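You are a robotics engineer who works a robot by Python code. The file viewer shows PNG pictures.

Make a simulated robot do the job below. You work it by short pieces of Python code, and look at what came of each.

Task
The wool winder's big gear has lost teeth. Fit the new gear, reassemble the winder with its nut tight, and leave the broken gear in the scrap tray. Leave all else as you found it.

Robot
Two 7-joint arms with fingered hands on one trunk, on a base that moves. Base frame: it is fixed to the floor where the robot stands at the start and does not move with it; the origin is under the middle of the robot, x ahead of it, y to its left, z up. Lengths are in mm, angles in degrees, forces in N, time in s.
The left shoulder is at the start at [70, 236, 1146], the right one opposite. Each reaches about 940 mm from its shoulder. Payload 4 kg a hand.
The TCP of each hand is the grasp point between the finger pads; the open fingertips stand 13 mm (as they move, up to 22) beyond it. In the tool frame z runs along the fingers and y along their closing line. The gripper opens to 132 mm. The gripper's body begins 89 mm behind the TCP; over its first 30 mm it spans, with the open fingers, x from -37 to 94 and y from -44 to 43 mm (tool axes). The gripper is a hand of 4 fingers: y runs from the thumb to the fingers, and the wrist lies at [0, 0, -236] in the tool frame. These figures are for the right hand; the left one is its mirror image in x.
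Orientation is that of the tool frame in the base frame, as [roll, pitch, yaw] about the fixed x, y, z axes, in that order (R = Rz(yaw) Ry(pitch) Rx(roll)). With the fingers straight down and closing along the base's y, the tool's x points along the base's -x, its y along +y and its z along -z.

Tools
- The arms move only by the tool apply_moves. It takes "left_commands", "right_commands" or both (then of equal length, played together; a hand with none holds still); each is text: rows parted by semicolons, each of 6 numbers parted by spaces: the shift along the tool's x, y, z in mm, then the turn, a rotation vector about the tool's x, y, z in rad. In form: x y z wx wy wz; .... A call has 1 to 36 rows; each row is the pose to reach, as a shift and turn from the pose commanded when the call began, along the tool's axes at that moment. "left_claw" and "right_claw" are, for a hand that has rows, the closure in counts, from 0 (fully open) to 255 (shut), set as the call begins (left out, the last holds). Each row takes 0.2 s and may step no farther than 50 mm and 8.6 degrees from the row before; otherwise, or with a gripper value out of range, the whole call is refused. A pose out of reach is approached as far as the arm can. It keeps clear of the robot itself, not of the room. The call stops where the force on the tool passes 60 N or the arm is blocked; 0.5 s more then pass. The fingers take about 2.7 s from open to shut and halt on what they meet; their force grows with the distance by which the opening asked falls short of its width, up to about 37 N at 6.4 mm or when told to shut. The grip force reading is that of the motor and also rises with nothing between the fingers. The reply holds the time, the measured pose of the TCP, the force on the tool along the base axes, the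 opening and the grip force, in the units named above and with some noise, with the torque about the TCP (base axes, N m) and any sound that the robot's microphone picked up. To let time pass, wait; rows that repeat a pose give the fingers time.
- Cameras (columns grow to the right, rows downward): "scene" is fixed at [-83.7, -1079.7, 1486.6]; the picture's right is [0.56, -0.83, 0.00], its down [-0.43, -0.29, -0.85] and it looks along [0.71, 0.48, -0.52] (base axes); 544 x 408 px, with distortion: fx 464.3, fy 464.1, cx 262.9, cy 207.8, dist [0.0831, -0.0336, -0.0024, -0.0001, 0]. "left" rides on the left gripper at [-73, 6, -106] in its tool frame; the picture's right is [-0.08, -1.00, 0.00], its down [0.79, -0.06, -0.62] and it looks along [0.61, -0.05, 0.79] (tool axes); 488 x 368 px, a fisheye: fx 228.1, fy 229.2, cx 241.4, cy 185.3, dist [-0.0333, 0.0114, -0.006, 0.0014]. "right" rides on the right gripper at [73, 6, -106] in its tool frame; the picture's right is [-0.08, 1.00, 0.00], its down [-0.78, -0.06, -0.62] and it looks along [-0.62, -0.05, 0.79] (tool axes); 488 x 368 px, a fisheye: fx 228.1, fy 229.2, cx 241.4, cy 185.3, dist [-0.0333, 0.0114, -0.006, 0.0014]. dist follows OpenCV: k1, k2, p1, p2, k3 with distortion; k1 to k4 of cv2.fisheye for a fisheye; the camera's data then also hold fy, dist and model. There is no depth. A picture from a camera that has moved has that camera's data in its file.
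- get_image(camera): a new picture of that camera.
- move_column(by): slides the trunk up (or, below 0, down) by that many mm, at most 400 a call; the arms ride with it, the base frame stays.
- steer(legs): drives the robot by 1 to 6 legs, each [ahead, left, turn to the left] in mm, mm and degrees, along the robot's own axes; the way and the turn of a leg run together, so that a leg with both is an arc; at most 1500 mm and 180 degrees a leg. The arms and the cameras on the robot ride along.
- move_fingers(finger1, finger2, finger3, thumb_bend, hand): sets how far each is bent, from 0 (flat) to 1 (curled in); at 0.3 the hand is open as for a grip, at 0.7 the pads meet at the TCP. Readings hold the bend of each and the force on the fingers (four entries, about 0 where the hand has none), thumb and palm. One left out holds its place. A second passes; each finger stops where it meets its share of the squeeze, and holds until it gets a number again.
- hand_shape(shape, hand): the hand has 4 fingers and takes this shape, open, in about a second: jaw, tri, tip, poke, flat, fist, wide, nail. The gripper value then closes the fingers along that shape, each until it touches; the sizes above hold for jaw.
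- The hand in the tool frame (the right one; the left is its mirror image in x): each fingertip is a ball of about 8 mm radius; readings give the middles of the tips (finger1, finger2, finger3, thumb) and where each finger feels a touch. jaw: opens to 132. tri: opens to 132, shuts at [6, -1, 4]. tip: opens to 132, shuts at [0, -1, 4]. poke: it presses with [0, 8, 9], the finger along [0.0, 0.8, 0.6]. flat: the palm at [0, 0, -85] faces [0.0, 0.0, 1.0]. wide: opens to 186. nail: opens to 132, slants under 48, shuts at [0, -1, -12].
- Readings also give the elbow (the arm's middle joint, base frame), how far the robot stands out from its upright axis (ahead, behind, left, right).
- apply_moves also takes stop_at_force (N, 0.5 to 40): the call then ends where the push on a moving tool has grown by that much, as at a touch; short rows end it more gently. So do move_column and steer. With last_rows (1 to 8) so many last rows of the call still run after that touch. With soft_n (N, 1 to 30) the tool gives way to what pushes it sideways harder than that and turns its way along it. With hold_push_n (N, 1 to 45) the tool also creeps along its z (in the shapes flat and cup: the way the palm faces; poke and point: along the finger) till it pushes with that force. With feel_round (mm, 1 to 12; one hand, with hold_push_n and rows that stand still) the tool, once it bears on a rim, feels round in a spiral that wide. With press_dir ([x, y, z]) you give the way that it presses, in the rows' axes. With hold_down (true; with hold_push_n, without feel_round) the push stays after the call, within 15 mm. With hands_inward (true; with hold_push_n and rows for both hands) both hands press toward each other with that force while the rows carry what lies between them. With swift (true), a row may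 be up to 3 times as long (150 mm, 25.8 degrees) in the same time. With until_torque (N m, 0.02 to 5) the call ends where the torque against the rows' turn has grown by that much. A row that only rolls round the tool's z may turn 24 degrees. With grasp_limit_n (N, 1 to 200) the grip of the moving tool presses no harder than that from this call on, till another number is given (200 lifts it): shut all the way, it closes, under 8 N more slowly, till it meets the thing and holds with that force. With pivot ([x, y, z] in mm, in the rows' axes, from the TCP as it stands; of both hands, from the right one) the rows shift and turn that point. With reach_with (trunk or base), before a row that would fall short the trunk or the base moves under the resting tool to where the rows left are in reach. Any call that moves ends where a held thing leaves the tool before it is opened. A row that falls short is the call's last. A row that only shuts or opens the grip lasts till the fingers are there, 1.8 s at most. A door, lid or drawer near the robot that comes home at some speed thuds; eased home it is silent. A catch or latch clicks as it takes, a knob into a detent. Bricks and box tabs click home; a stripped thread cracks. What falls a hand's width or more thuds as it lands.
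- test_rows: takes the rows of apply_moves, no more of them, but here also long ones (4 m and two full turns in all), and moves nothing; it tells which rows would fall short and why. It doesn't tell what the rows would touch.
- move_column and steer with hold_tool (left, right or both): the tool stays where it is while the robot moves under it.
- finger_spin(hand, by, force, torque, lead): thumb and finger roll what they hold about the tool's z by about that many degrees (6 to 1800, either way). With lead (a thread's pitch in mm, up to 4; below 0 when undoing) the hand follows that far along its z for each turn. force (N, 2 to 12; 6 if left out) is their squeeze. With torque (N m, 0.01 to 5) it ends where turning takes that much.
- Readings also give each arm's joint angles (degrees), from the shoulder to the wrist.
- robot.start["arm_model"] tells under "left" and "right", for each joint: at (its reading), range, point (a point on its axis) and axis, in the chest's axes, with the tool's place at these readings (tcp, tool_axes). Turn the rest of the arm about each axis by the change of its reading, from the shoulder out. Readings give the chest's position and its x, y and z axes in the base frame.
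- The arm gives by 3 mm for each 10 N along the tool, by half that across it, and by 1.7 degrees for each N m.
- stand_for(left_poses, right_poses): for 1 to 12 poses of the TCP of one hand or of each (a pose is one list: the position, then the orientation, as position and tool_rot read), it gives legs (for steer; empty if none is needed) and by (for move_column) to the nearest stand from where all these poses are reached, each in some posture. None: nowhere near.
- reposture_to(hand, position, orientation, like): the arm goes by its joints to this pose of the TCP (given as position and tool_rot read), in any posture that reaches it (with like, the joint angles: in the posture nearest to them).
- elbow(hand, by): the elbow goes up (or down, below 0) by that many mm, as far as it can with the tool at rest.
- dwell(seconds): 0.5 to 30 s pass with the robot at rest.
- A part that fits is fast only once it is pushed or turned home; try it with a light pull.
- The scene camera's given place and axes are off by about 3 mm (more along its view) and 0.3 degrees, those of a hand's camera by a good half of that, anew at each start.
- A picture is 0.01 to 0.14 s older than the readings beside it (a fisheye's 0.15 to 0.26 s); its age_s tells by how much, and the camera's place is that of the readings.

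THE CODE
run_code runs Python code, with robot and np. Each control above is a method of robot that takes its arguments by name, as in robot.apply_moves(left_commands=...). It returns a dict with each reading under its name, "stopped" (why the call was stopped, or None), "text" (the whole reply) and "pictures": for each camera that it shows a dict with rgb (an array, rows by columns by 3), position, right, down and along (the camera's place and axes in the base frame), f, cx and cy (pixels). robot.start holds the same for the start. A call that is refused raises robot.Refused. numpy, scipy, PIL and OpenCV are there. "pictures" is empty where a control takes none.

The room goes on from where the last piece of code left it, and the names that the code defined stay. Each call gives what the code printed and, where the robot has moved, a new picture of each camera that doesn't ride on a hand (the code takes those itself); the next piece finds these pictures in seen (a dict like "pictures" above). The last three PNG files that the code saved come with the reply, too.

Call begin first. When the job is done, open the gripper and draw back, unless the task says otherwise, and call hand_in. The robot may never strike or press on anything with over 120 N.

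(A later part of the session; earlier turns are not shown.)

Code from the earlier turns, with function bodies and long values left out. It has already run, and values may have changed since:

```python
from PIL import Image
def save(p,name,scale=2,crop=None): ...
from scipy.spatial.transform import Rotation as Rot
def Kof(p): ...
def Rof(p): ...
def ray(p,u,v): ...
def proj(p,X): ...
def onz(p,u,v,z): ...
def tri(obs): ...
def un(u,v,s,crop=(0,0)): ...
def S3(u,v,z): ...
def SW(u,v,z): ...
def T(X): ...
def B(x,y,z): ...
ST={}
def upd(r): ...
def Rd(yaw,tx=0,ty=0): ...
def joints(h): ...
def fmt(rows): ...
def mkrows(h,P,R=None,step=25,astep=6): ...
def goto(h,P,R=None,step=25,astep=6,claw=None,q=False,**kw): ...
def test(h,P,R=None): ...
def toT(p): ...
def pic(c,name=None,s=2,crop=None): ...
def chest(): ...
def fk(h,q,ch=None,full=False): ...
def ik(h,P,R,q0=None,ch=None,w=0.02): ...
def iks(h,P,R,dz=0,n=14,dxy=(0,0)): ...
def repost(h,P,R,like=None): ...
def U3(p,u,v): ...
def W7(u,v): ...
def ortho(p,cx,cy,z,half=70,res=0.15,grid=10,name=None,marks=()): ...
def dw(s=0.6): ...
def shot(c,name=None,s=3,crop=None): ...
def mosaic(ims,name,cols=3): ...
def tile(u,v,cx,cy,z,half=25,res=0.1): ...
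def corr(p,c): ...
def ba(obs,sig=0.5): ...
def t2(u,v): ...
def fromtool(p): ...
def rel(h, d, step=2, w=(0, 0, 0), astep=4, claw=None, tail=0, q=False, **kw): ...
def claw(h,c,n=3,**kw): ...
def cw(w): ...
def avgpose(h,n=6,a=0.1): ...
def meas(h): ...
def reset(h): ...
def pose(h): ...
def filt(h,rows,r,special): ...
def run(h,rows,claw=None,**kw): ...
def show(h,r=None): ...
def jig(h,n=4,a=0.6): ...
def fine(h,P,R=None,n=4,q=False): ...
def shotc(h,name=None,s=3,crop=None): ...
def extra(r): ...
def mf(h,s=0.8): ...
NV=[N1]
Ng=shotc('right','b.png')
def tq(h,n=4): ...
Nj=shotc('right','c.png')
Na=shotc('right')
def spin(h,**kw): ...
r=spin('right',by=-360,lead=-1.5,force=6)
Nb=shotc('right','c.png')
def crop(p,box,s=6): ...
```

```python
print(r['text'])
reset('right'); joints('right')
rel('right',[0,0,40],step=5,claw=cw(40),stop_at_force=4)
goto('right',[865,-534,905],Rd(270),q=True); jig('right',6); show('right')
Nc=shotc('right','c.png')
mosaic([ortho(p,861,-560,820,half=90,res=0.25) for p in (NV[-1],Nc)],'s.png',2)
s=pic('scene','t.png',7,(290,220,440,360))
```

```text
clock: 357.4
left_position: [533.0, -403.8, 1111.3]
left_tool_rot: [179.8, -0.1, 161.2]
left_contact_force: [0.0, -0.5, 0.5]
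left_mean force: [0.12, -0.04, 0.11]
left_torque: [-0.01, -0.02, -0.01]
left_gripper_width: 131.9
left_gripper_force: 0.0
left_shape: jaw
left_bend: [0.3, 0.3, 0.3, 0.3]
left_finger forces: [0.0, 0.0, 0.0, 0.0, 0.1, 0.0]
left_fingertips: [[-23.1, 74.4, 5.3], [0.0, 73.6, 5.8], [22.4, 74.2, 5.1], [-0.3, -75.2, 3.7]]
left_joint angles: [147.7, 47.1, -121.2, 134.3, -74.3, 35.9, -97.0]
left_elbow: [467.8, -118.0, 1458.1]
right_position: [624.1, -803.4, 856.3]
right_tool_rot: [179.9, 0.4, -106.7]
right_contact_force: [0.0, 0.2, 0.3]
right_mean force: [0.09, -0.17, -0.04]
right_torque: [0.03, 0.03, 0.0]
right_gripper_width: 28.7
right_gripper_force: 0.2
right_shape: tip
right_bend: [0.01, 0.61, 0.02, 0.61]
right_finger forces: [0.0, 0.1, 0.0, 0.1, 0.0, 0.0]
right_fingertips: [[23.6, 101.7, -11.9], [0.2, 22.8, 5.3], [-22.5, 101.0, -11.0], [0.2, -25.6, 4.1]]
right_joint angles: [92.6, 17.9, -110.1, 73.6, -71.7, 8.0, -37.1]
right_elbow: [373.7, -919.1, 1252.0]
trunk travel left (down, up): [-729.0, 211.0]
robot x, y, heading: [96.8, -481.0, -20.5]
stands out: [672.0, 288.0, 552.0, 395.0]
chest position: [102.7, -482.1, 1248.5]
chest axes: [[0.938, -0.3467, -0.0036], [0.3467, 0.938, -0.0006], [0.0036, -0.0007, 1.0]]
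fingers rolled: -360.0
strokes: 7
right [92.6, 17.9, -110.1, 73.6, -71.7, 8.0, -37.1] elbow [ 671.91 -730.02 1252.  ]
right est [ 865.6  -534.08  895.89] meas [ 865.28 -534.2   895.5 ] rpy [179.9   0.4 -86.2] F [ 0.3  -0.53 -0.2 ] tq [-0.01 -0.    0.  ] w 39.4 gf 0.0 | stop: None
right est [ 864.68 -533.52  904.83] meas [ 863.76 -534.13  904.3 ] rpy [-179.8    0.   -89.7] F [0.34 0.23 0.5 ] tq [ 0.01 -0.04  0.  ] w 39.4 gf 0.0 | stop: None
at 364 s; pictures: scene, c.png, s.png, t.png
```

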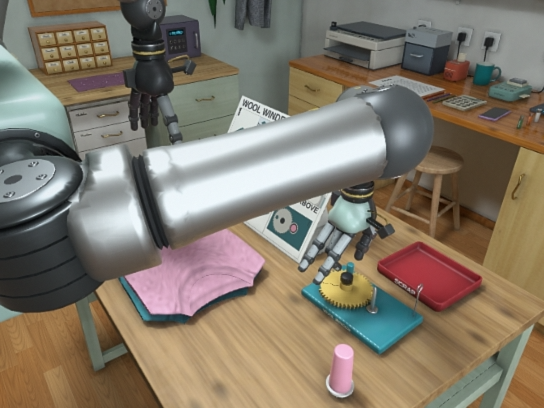

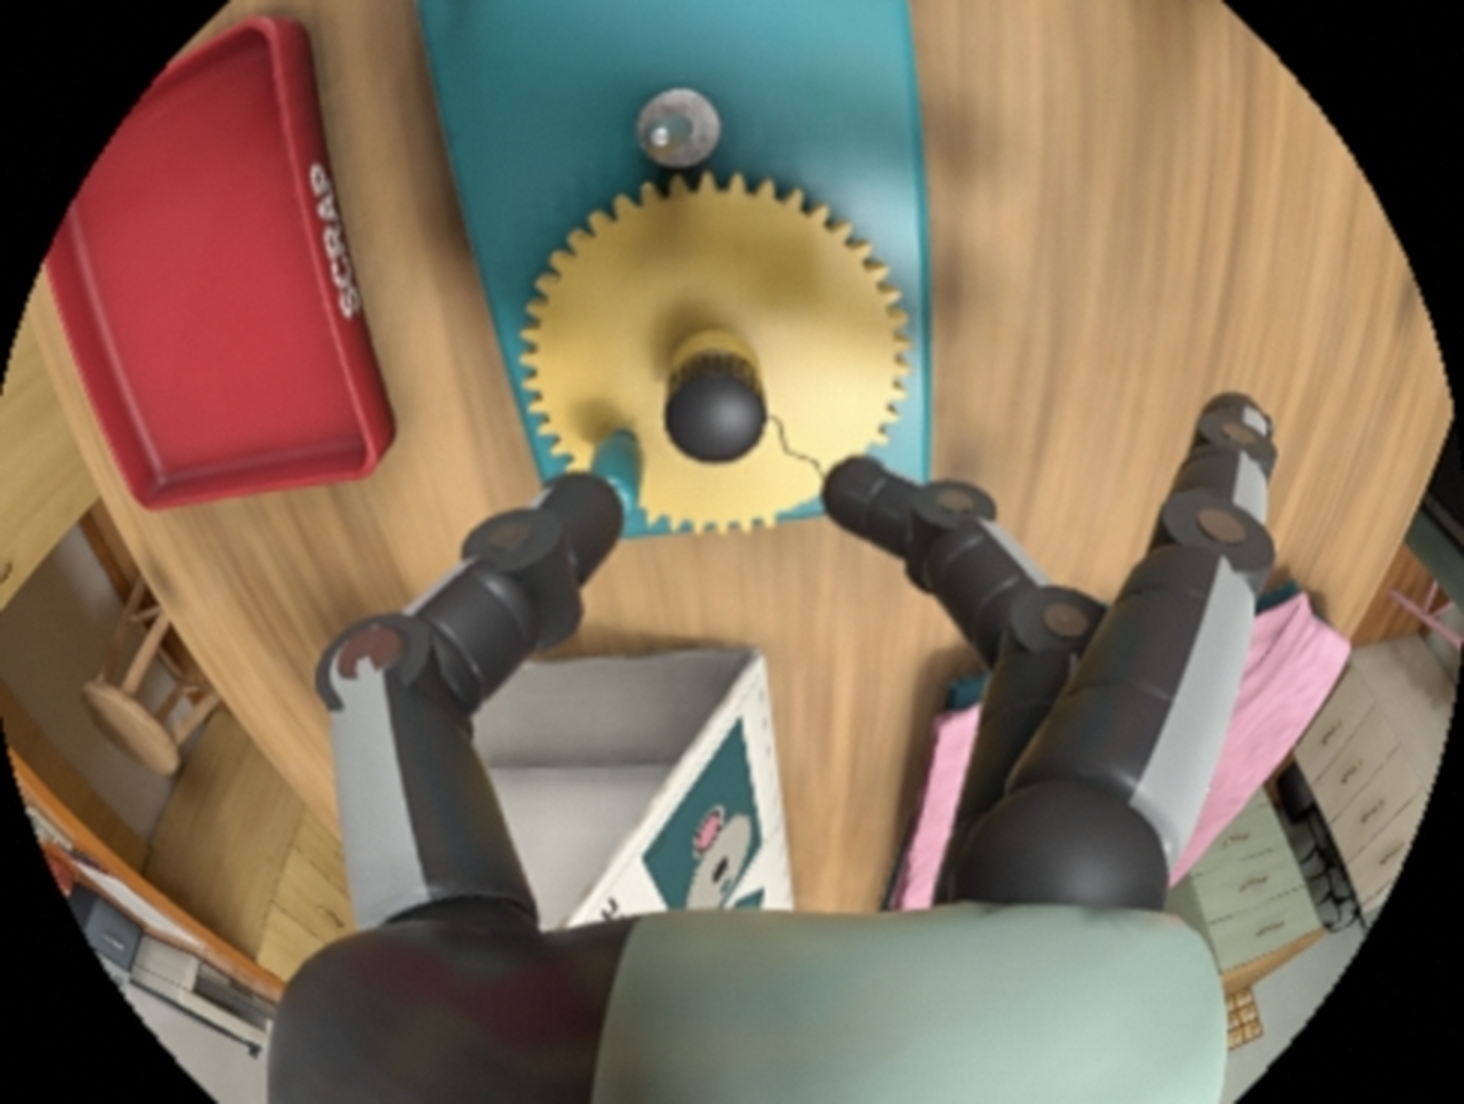

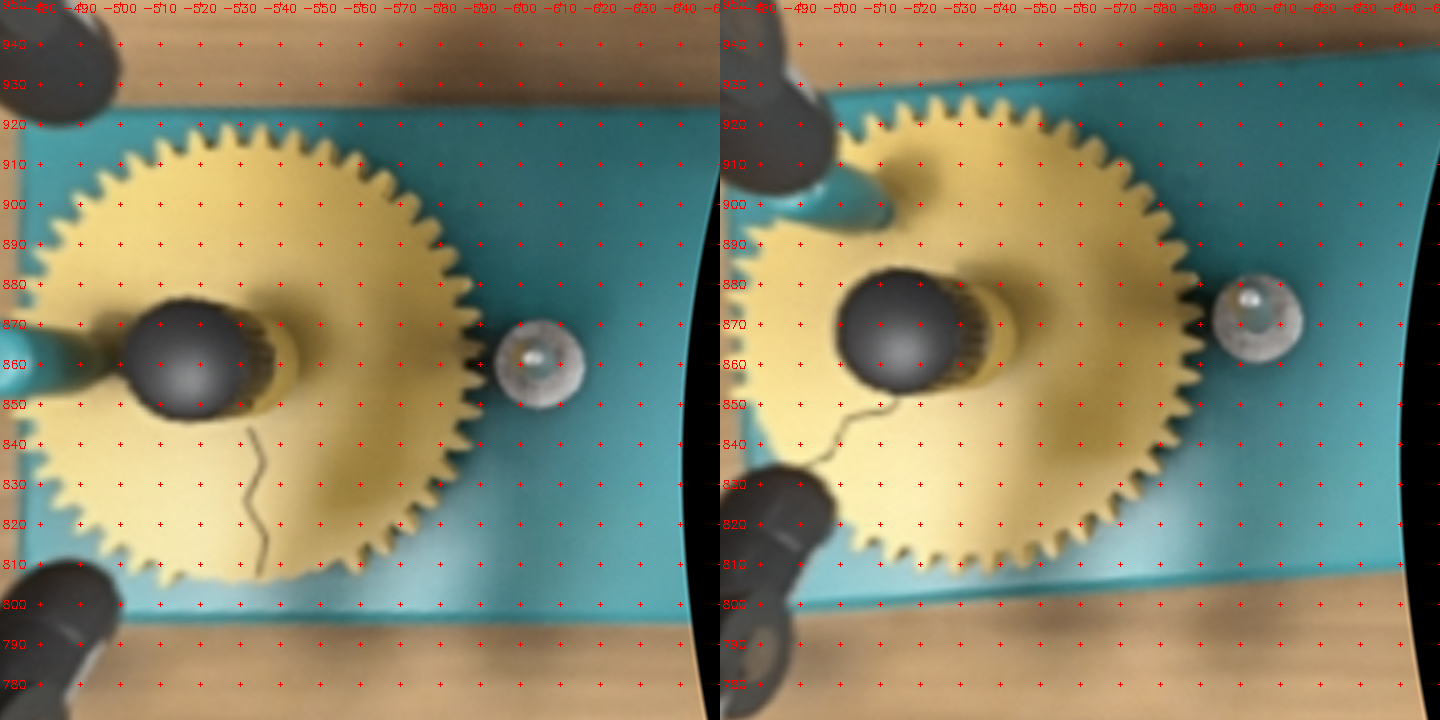

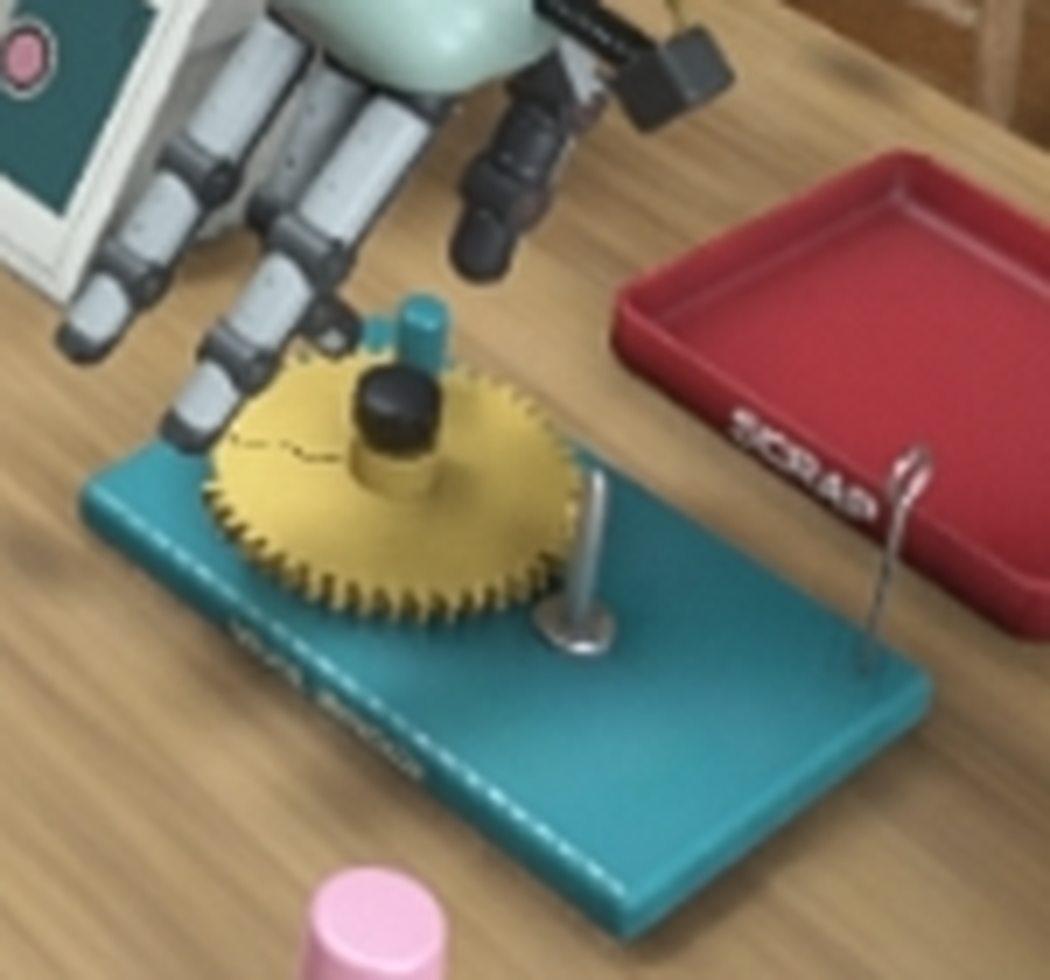

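```python
claw('right',240,n=5)
goto('right',[876,-534,884],Rd(270),step=6); jig('right',4); z0=pose('right')[0]; print(z0)
r=rel('right',[0,0,-15],step=0.5,stop_at_force=2); extra(r); 
print(mf('right')); rel('right',[0,0,20],step=5); jig('right',6); show('right')
claw('right',cw(40),n=4)
goto('right',[866,-534,900],Rd(180),q=True); jig('right',6); show('right')
Nd=shotc('right','c.png')
mosaic([ortho(p,866,-534,859.5,half=20,res=0.1,marks=[(866,-534,12)]) for p in (Nc,Nd)],'s.png',2)
```

```text
right est [ 875.85 -533.95  884.12] meas [ 874.75 -533.55  885.  ] rpy [179.9   0.  -90.2] F [-0.68 -0.47  0.4 ] tq [-0.01 -0.03  0.04] w 8.0 gf 0.1 | stop: None
[ 875.72 -533.88  884.32]
right est [ 875.74 -534.78  879.1 ] meas [ 875.74 -534.78  879.1 ] rpy [179.9   0.  -90.2] F [-1.01 -0.16  1.5 ] tq [-0.01  0.02 -0.01] w 6.7 gf 0.0 | stop: stopped in row 15 (right hand): the force on the tool changed by as much as was asked; the commanded pose now lies on the row's line, as far along as the tool got
>> right_touch: [-, [0.2, 9.9, 15.9], -, -]
>> stopped in row 15 (right hand): the force on the tool changed by as much as was asked; the commanded pose now lies on the row's line, as far along as the tool got
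[-0.3  -0.31  1.47]
right est [ 876.13 -534.95  899.45] meas [ 876.51 -535.13  899.8 ] rpy [180.    0.  -90.2] F [-0.52 -0.62  0.5 ] tq [-0.02  0.    0.02] w 6.8 gf 0.0 | stop: None
right est [ 876.17 -534.94  898.8 ] meas [ 876.54 -534.9   898.1 ] rpy [179.9   0.  -90.2] F [0.15 0.16 0.2 ] tq [-0.01  0.01  0.01] w 6.8 gf 0.0 | stop: None
right est [ 866.12 -533.52  899.89] meas [ 866.16 -533.98  899.8 ] rpy [ 179.9    0.  -179.9] F [-0.42 -0.58  0.2 ] tq [-0.01 -0.01  0.03] w 38.6 gf 0.0 | stop: None
at 388 s; pictures: scene, c.png, s.png
```

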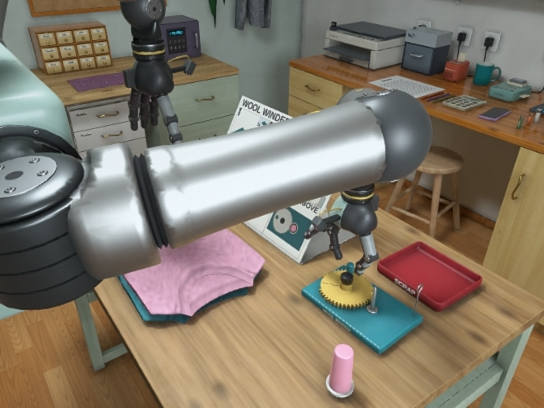

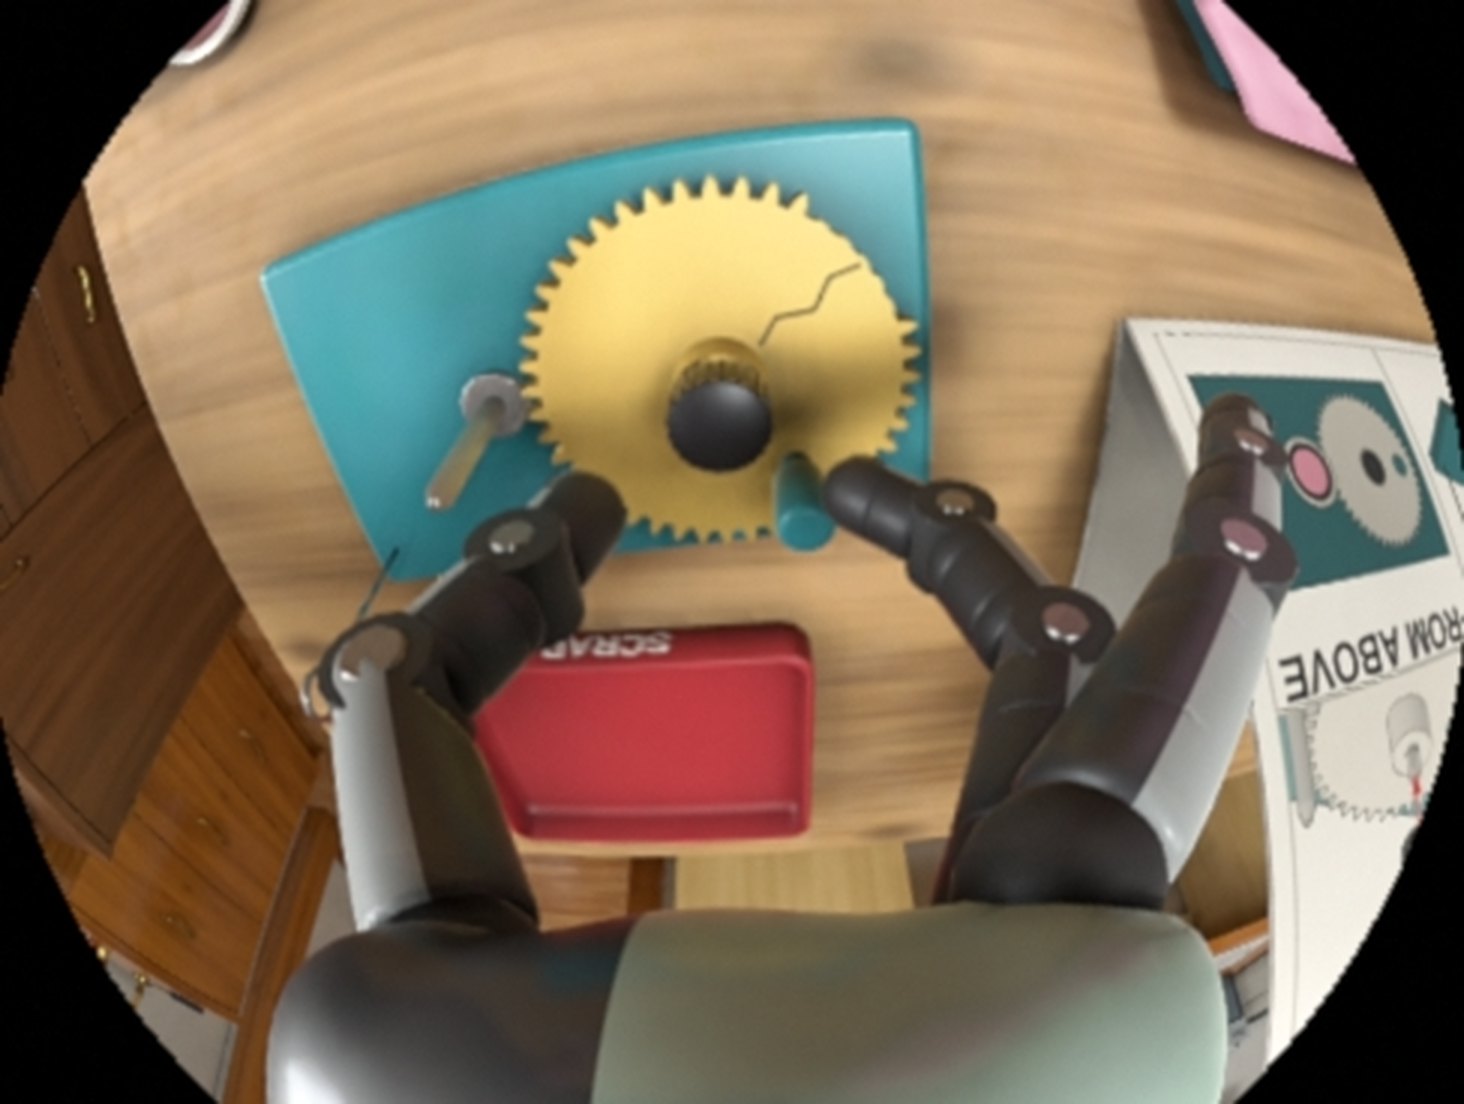

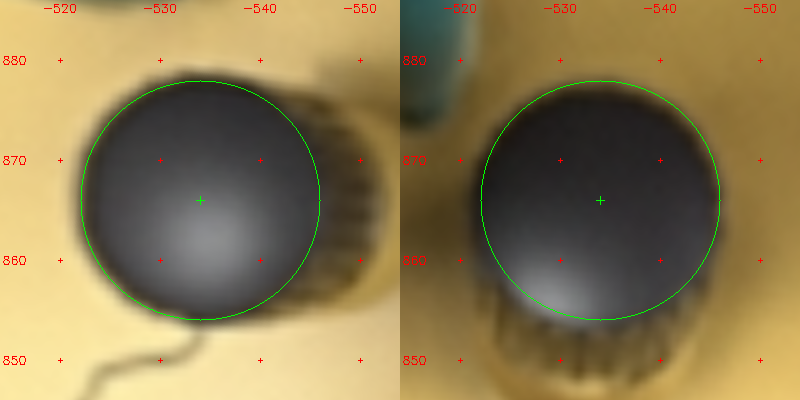

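```python
GY=-1.2   # pinch centre in tool y
def tcp_for(C,z,yaw): R=Rd(yaw); return np.array([C[0],C[1],z])-R@np.array([0,GY,0]),R
def yaw_of(h): R=pose(h)[1]; return np.degrees(np.arctan2(R[1,0],R[0,0]))%360
def turn(h,C,dyaw,dz=0,astep=6,claw=None,tail=1,**kw):
    P,R=pose(h); C3=np.array([C[0],C[1],P[2]]); n=int(np.ceil(abs(dyaw)/astep)); rows=[]
    for i in range(1,n+1):
        Q=Rot.from_euler('z',dyaw*i/n,degrees=True).as_matrix()
        Pn=C3+Q@(P-C3)+[0,0,dz*i/n]
        rows.append(np.r_[R.T@(Pn-P),R.T@np.array([0,0,np.radians(dyaw*i/n)])])
    rows+=[rows[-1]]*tail
    return run(h,rows,claw,**kw)
C=np.array([866.2,-533.7]); zg=856.5; PITCH=1.5; turned=0
P,R=tcp_for(C,875,178); goto('right',P,R,step=6,claw=cw(36),q=True)
P,R=tcp_for(C,zg,178); goto('right',P,R,step=3,stop_at_force=3)
def undo_stroke():
    global zg,turned
    claw('right',255,n=4,grasp_limit_n=10); f0=mf('right'); t0=ST.get('right_touch')
    r=turn('right',C,88,PITCH*88/360); f1=mf('right'); tz=ST['right_torque'][2]; t1=ST.get('right_touch'); zg+=PITCH*88/360; turned+=88
    rel('right',[0,0,1.0],step=.5,q=True,tail=1); f2=mf('right')
    print(turned,'z',round(zg,1),'f0',f0,'f1',f1,'tz',tz,'pull',f2,'w',ST['right_gripper_width'],t0,t1,r['stopped'])
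    return f0,f1,f2
def back_stroke():
    rel('right',[0,0,-1.0],step=.5,q=True,tail=1)
    claw('right',cw(33),n=3)
    turn('right',C,-88,0,astep=8); P,R=tcp_for(C,zg,178); goto('right',P,R,q=True)
_=undo_stroke()
p=shotc('right','c.png')
```

```text
right est [ 866.2  -532.46  856.65] meas [ 865.9  -532.16  857.6 ] rpy [180.   -0.2 178. ] F [-0.16  0.15 -0.3 ] tq [ 0.03  0.01 -0.02] w 35.0 gf 0.0 | stop: None
88 z 856.9 f0 [-0.03 -1.32 -0.14] f1 [ 0.75 -1.34  0.08] tz -0.02 pull [ 0.64 -1.13 -0.16] w 19.4 [None, [0.5, 10.5, 4.7], None, [0.1, -13.0, 3.2]] [None, [0.3, 9.8, 4.6], None, [0.8, -12.2, 3.4]] None
at 400 s; pictures: scene, c.png
```

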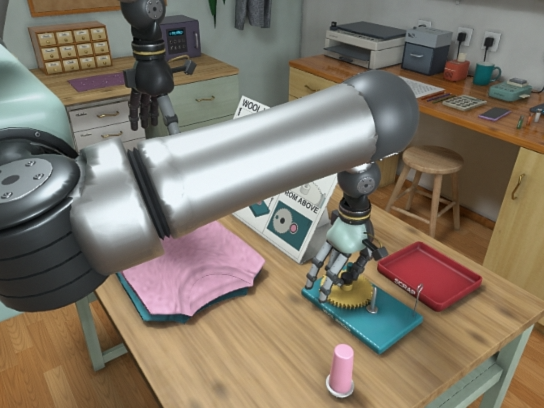

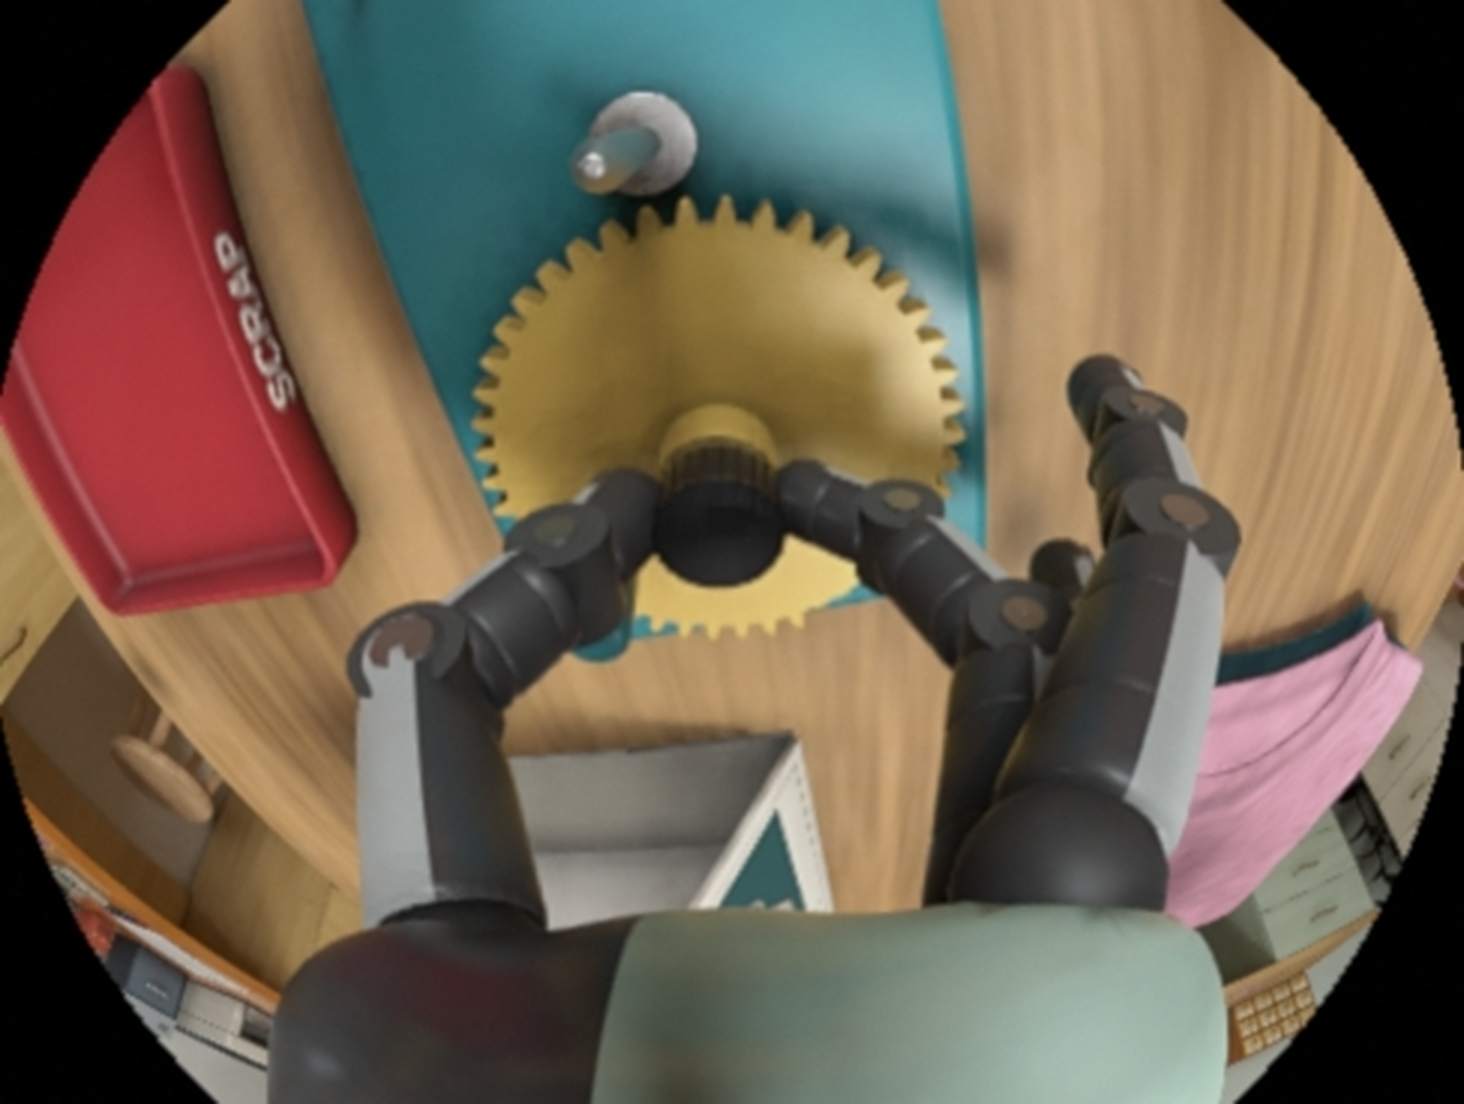

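```python
up=1.0
for i in range(5):
    rel('right',[0,0,0.7],step=.7,q=True,tail=1); up+=.7; f=mf('right'); print(up,f,ST['right_touch'],meas('right')[0])
    if f[2]<-2: break
p2=shotc('right')
mosaic([crop(q,(195,120,285,210)) for q in (p,p2)],'s.png',2)
```

```text
1.7 [ 2.47 -1.52 -2.  ] [None, [0.1, 10.1, 5.3], None, [0.5, -13.3, 3.2]] [ 865.48 -534.45  856.3 ]
2.4 [ 2.4  -1.57 -2.18] [None, [-0.4, 11.0, 5.1], None, [0.4, -12.9, 2.8]] [ 865.48 -534.45  856.3 ]
at 404 s; pictures: scene, s.png
```

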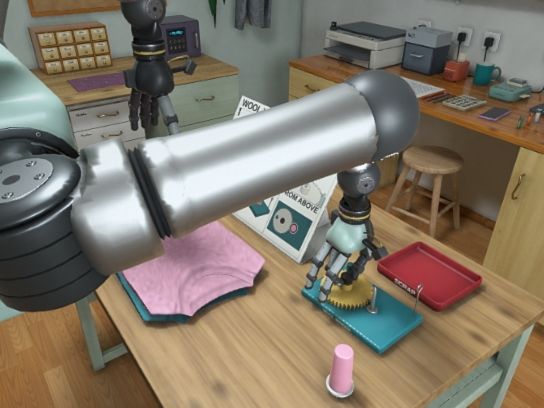

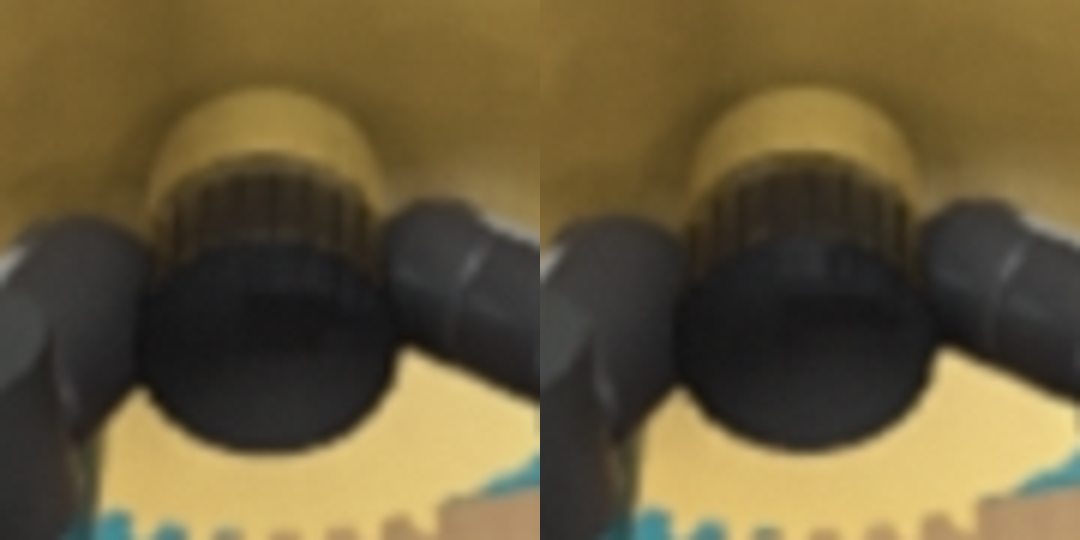

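```python
def undo_stroke():
    global zg,turned,up
    claw('right',255,n=4,grasp_limit_n=10); f0=mf('right',.5); t0=ST.get('right_touch')
    r=turn('right',C,88,PITCH*88/360); f1=mf('right',.5); tz=ST['right_torque'][2]; zg+=PITCH*88/360; turned+=88
    up=0; fs=[]; held=False
    for i in range(6):
        rel('right',[0,0,0.8],step=.8,q=True,tail=1); up+=.8; f=mf('right',.5); fs.append(round(float(f[2]),1))
        if f[2]<-1.6: held=True; break
    print(turned,'z',round(zg,1),'f0',f0,'f1',f1,'tz',tz,'pull',fs,'w',ST['right_gripper_width'],t0[1],t0[3],r['stopped'])
    return held,max(np.linalg.norm(f0),np.linalg.norm(f1))
def back_stroke():
    rel('right',[0,0,-up],step=.8,q=True,tail=1)
    claw('right',cw(33),n=3)
    turn('right',C,-88,0,astep=8); P,R=tcp_for(C,zg,178); goto('right',P,R,q=True)
C=np.array([866.3,-533.9])
for k in range(6):
    back_stroke(); held,fm=undo_stroke()
    if not held or fm>5: break
p=shotc('right','c.png')
```

```text
176 z 857.2 f0 [-0.39 -0.62 -0.12] f1 [ 1.13 -1.01  0.1 ] tz -0.03 pull [-1.7] w 18.0 [-0.2, 11.4, 4.3] [0.3, -12.3, 3.1] None
264 z 857.6 f0 [ 0.47 -0.89  0.11] f1 [-0.75  3.4   0.23] tz 0.0 pull [0.2, -1.7] w 19.2 [0.0, 9.4, 4.7] [-1.6, -13.9, 2.7] None
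352 z 858.0 f0 [-0.67 -0.17  0.29] f1 [ 0.98 -1.26 -0.01] tz -0.02 pull [-1.9] w 19.1 [1.2, 11.3, 4.8] [-0.9, -12.6, 3.1] None
440 z 858.3 f0 [-0.26 -0.45  0.46] f1 [ 1.81  0.07 -1.5 ] tz -0.04 pull [-2.6] w 17.4 [1.1, 11.5, 4.9] [-1.0, -12.7, 3.9] None
528 z 858.7 f0 [ 0.33  0.01 -0.35] f1 [ 2.6  -1.96  0.11] tz -0.07 pull [-0.3, -0.7, -2.4] w 18.6 [1.1, 12.1, 4.5] [-0.9, -11.4, 4.2] None
616 z 859.1 f0 [ 0.29 -0.26  0.08] f1 [-2.    0.17  1.87] tz -0.04 pull [0.3, -2.8] w 19.2 [0.8, 10.3, 4.7] [-0.6, -14.8, 3.6] None
at 488 s; pictures: scene, c.png
```

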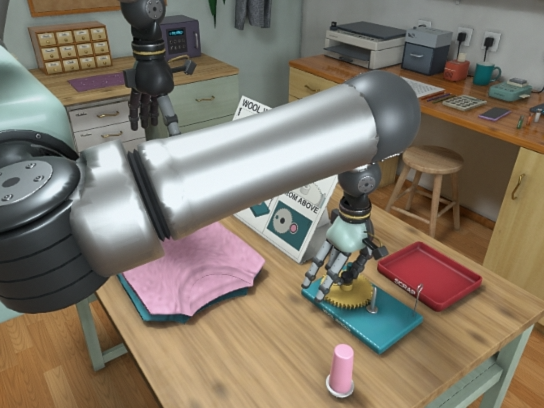

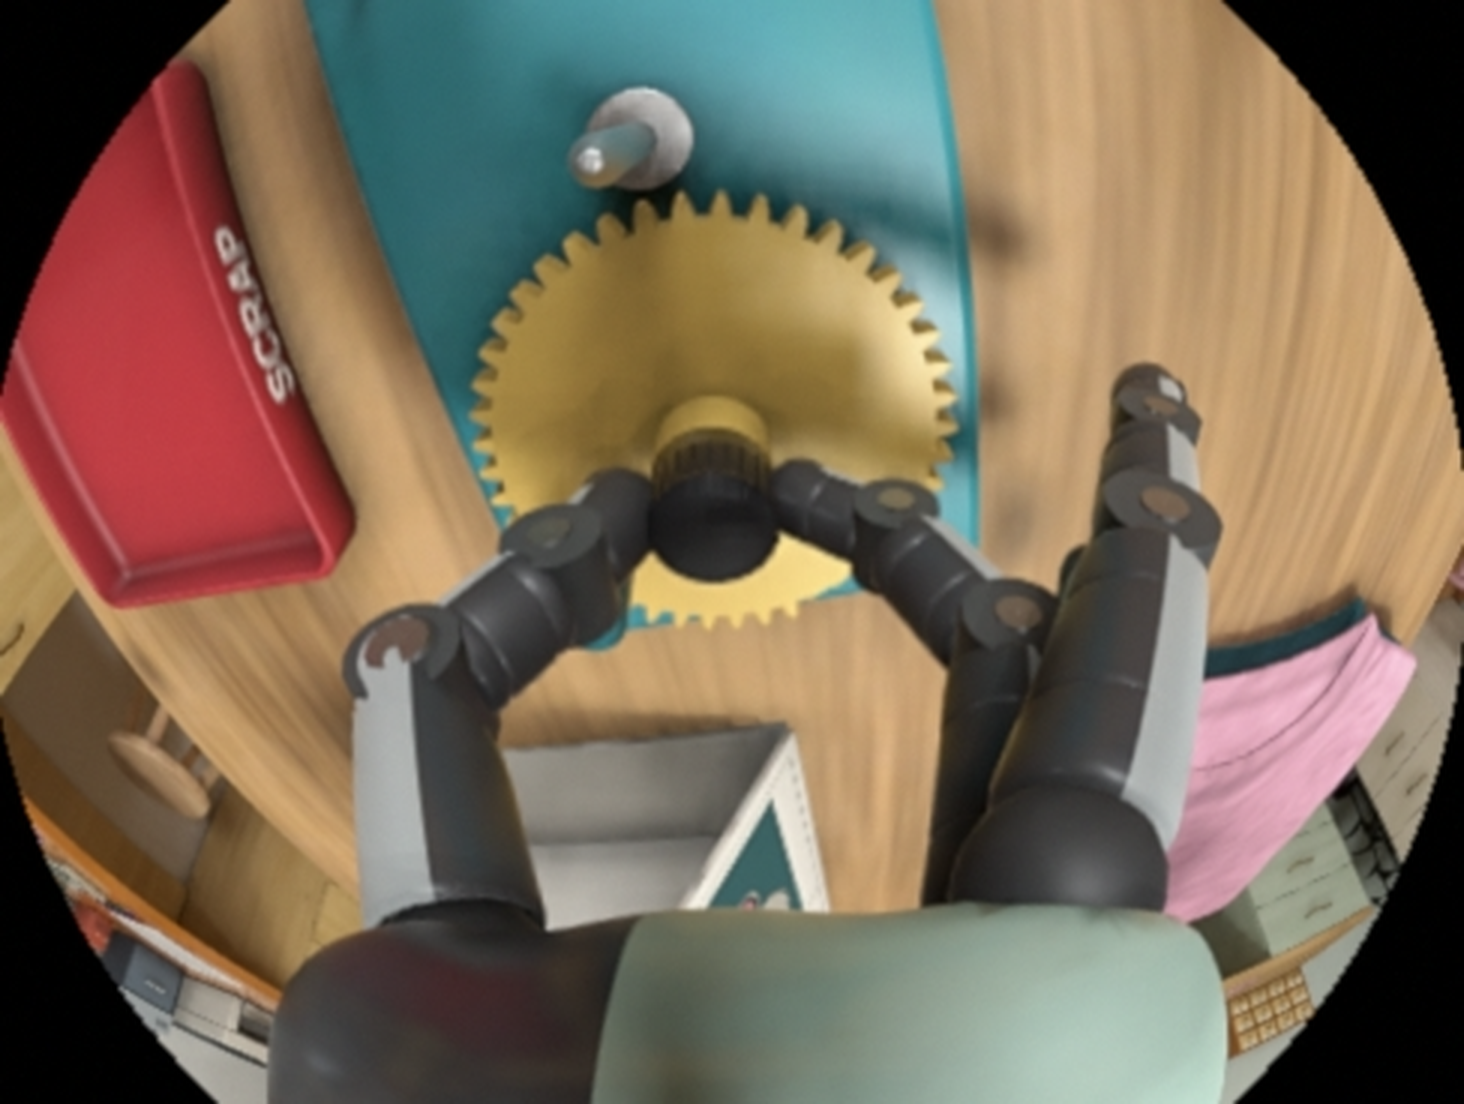

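```python
for k in range(8):
    back_stroke(); held,fm=undo_stroke()
    if not held or fm>5: break
p3=shotc('right','c.png')
mosaic([crop(q,(195,120,285,210)) for q in (p2,p,p3)],'s.png',3)
```

```text
704 z 859.4 f0 [-0.28 -1.29 -0.08] f1 [ 2.13  1.48 -0.04] tz -0.01 pull [-0.0, -2.1] w 18.4 [1.6, 10.9, 5.0] [-0.8, -13.4, 3.9] None
792 z 859.8 f0 [-0.24  0.13 -0.46] f1 [0.34 2.24 0.44] tz -0.06 pull [-1.5, -4.5] w 20.1 [0.9, 11.6, 5.2] [-1.6, -13.2, 3.5] None
880 z 860.2 f0 [ 0.55 -0.19 -0.22] f1 [ 2.6  -0.37  0.  ] tz -0.04 pull [-1.4, -2.8] w 20.9 [1.5, 11.3, 5.5] [-0.7, -13.2, 2.9] None
968 z 860.5 f0 [-0.37 -1.27 -0.29] f1 [-1.2  -0.12 -0.32] tz -0.03 pull [-0.8, -4.7] w 19.8 [1.8, 11.4, 5.5] [-0.5, -13.5, 2.9] None
1056 z 860.9 f0 [ 0.64 -1.6   0.03] f1 [ 1.39 -0.52 -0.09] tz -0.02 pull [-0.0, -0.7, -0.6, -0.2, -0.4, -0.1] w 21.0 [1.2, 10.3, 3.6] [-0.6, -12.8, 3.0] None
at 567 s; pictures: scene, c.png, s.png
```

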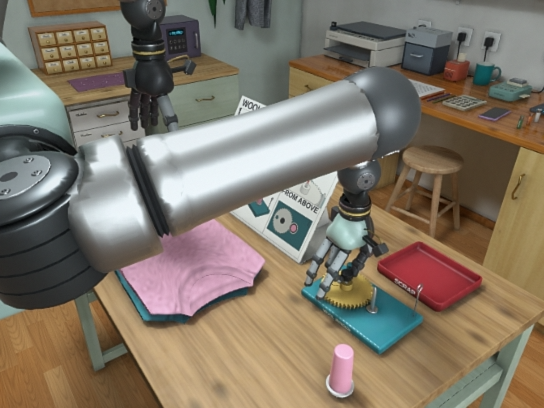

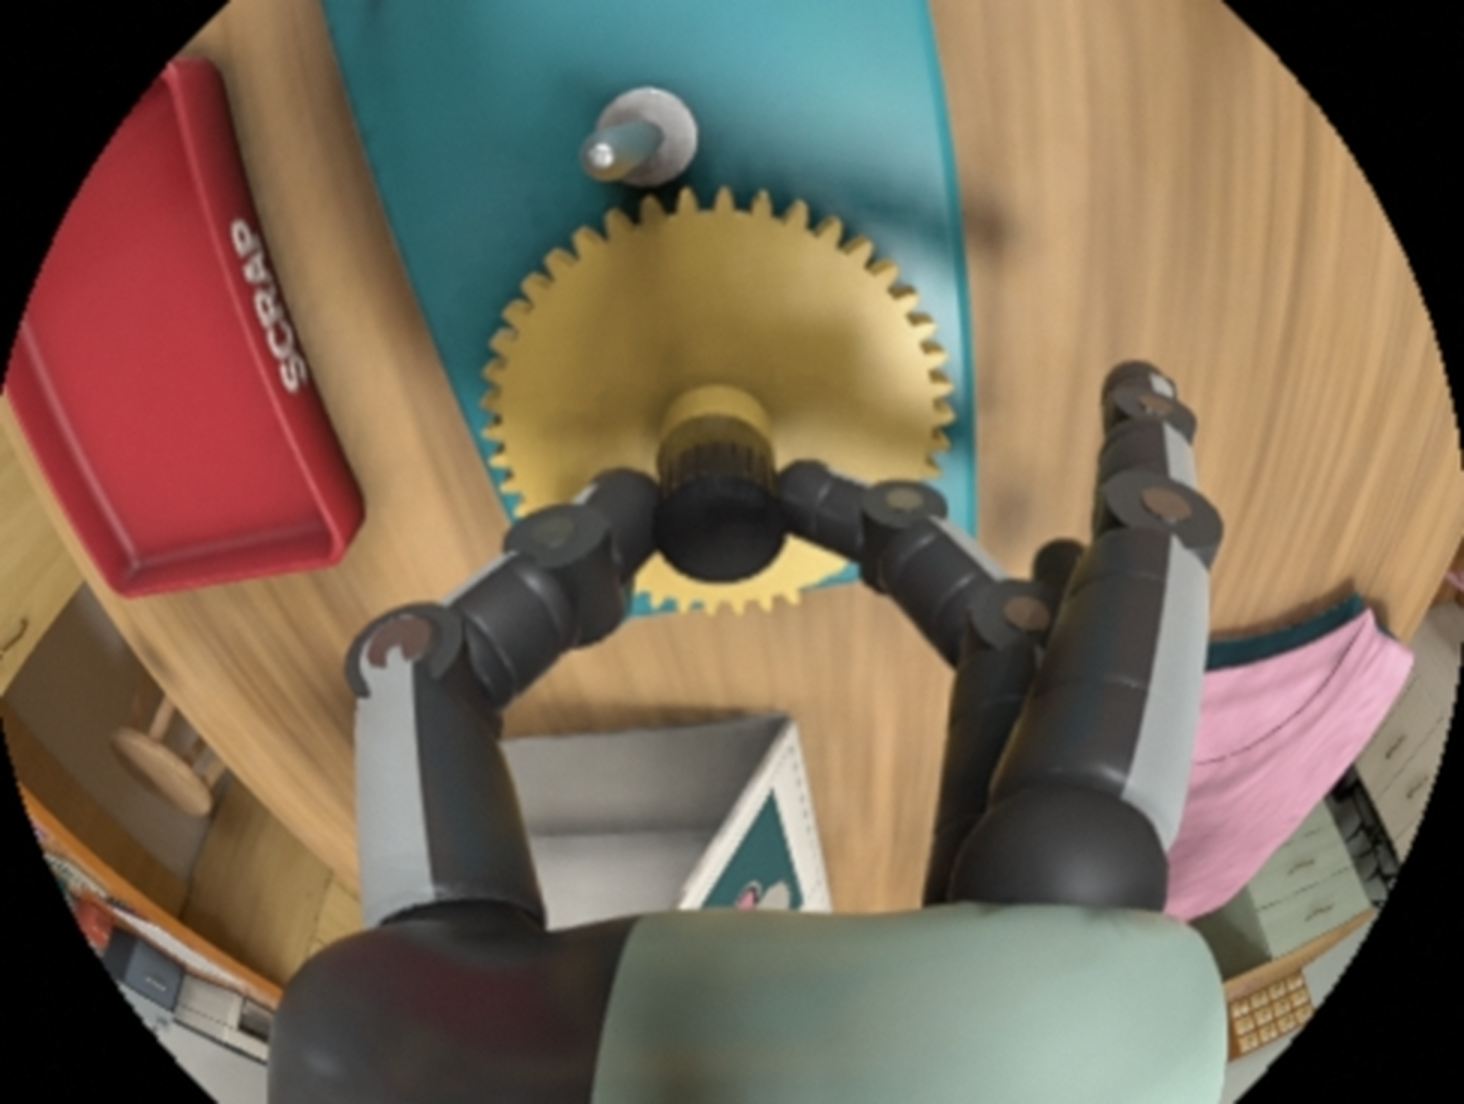

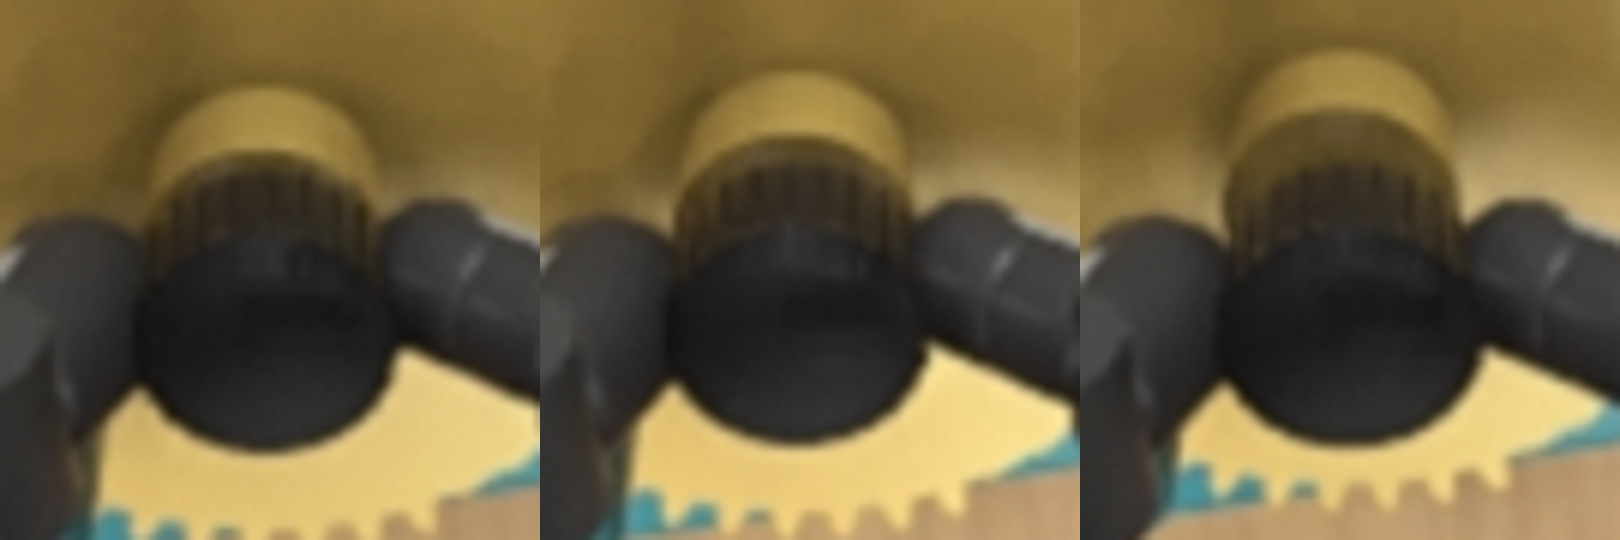

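```python
NUTFREE=(pose('right'),zg,p3)
rel('right',[0,0,12],step=1.5,stop_at_force=4,tail=1); print(mf('right'))
rel('right',[0,0,25],step=4,stop_at_force=4,tail=1)
NH=shotc('right','c.png')
goto('right',[720,-560,905],Rd(270),step=15)
goto('right',[720,-560,828],Rd(270),step=10); print(mf('right'))
r=rel('right',[0,0,-18],step=0.6,stop_at_force=2.5); print(mf('right'), ST['right_touch'])
NT=shotc('right','d.png')
```

```text
right est [ 865.19 -533.1   877.4 ] meas [ 865.45 -532.96  877.2 ] rpy [-179.9    0.   -94. ] F [-0.04  0.09 -0.4 ] tq [-0.02  0.02  0.01] w 20.5 gf 10.2 | stop: None
[ 0.18  0.08 -0.2 ]
right est [ 865.06 -533.31  902.44] meas [ 864.1  -534.75  902.7 ] rpy [-179.9    0.   -94. ] F [-0.55  1.18  0.4 ] tq [-0.    0.01 -0.03] w 20.5 gf 10.2 | stop: None
right est [ 719.8  -560.69  905.09] meas [ 719.53 -561.58  905.2 ] rpy [-179.9    0.1  -90. ] F [-0.91 -0.13  0.7 ] tq [-0.01 -0.04 -0.01] w 20.5 gf 9.9 | stop: None
right est [ 719.96 -559.98  828.11] meas [ 719.89 -559.95  828.3 ] rpy [180.   0. -90.] F [ 0.57 -0.11  0.4 ] tq [-0.01  0.04  0.03] w 20.5 gf 10.0 | stop: None
[-0.26  0.14 -0.33]
right est [ 720.91 -560.1   813.7 ] meas [ 720.91 -560.1   813.7 ] rpy [180.    0.1 -89.9] F [0.  0.  0.4] tq [0.02 0.01 0.  ] w 20.5 gf 10.3 | stop: stopped in row 25 (right hand): the force on the tool changed by as much as was asked; the commanded pose now lies on the row's line, as far along as the tool got
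[-0.4   0.56  1.07] [None, [1.1, 11.1, 4.7], None, [-0.8, -13.4, 4.7]]
at 584 s; pictures: scene, c.png, d.png
```

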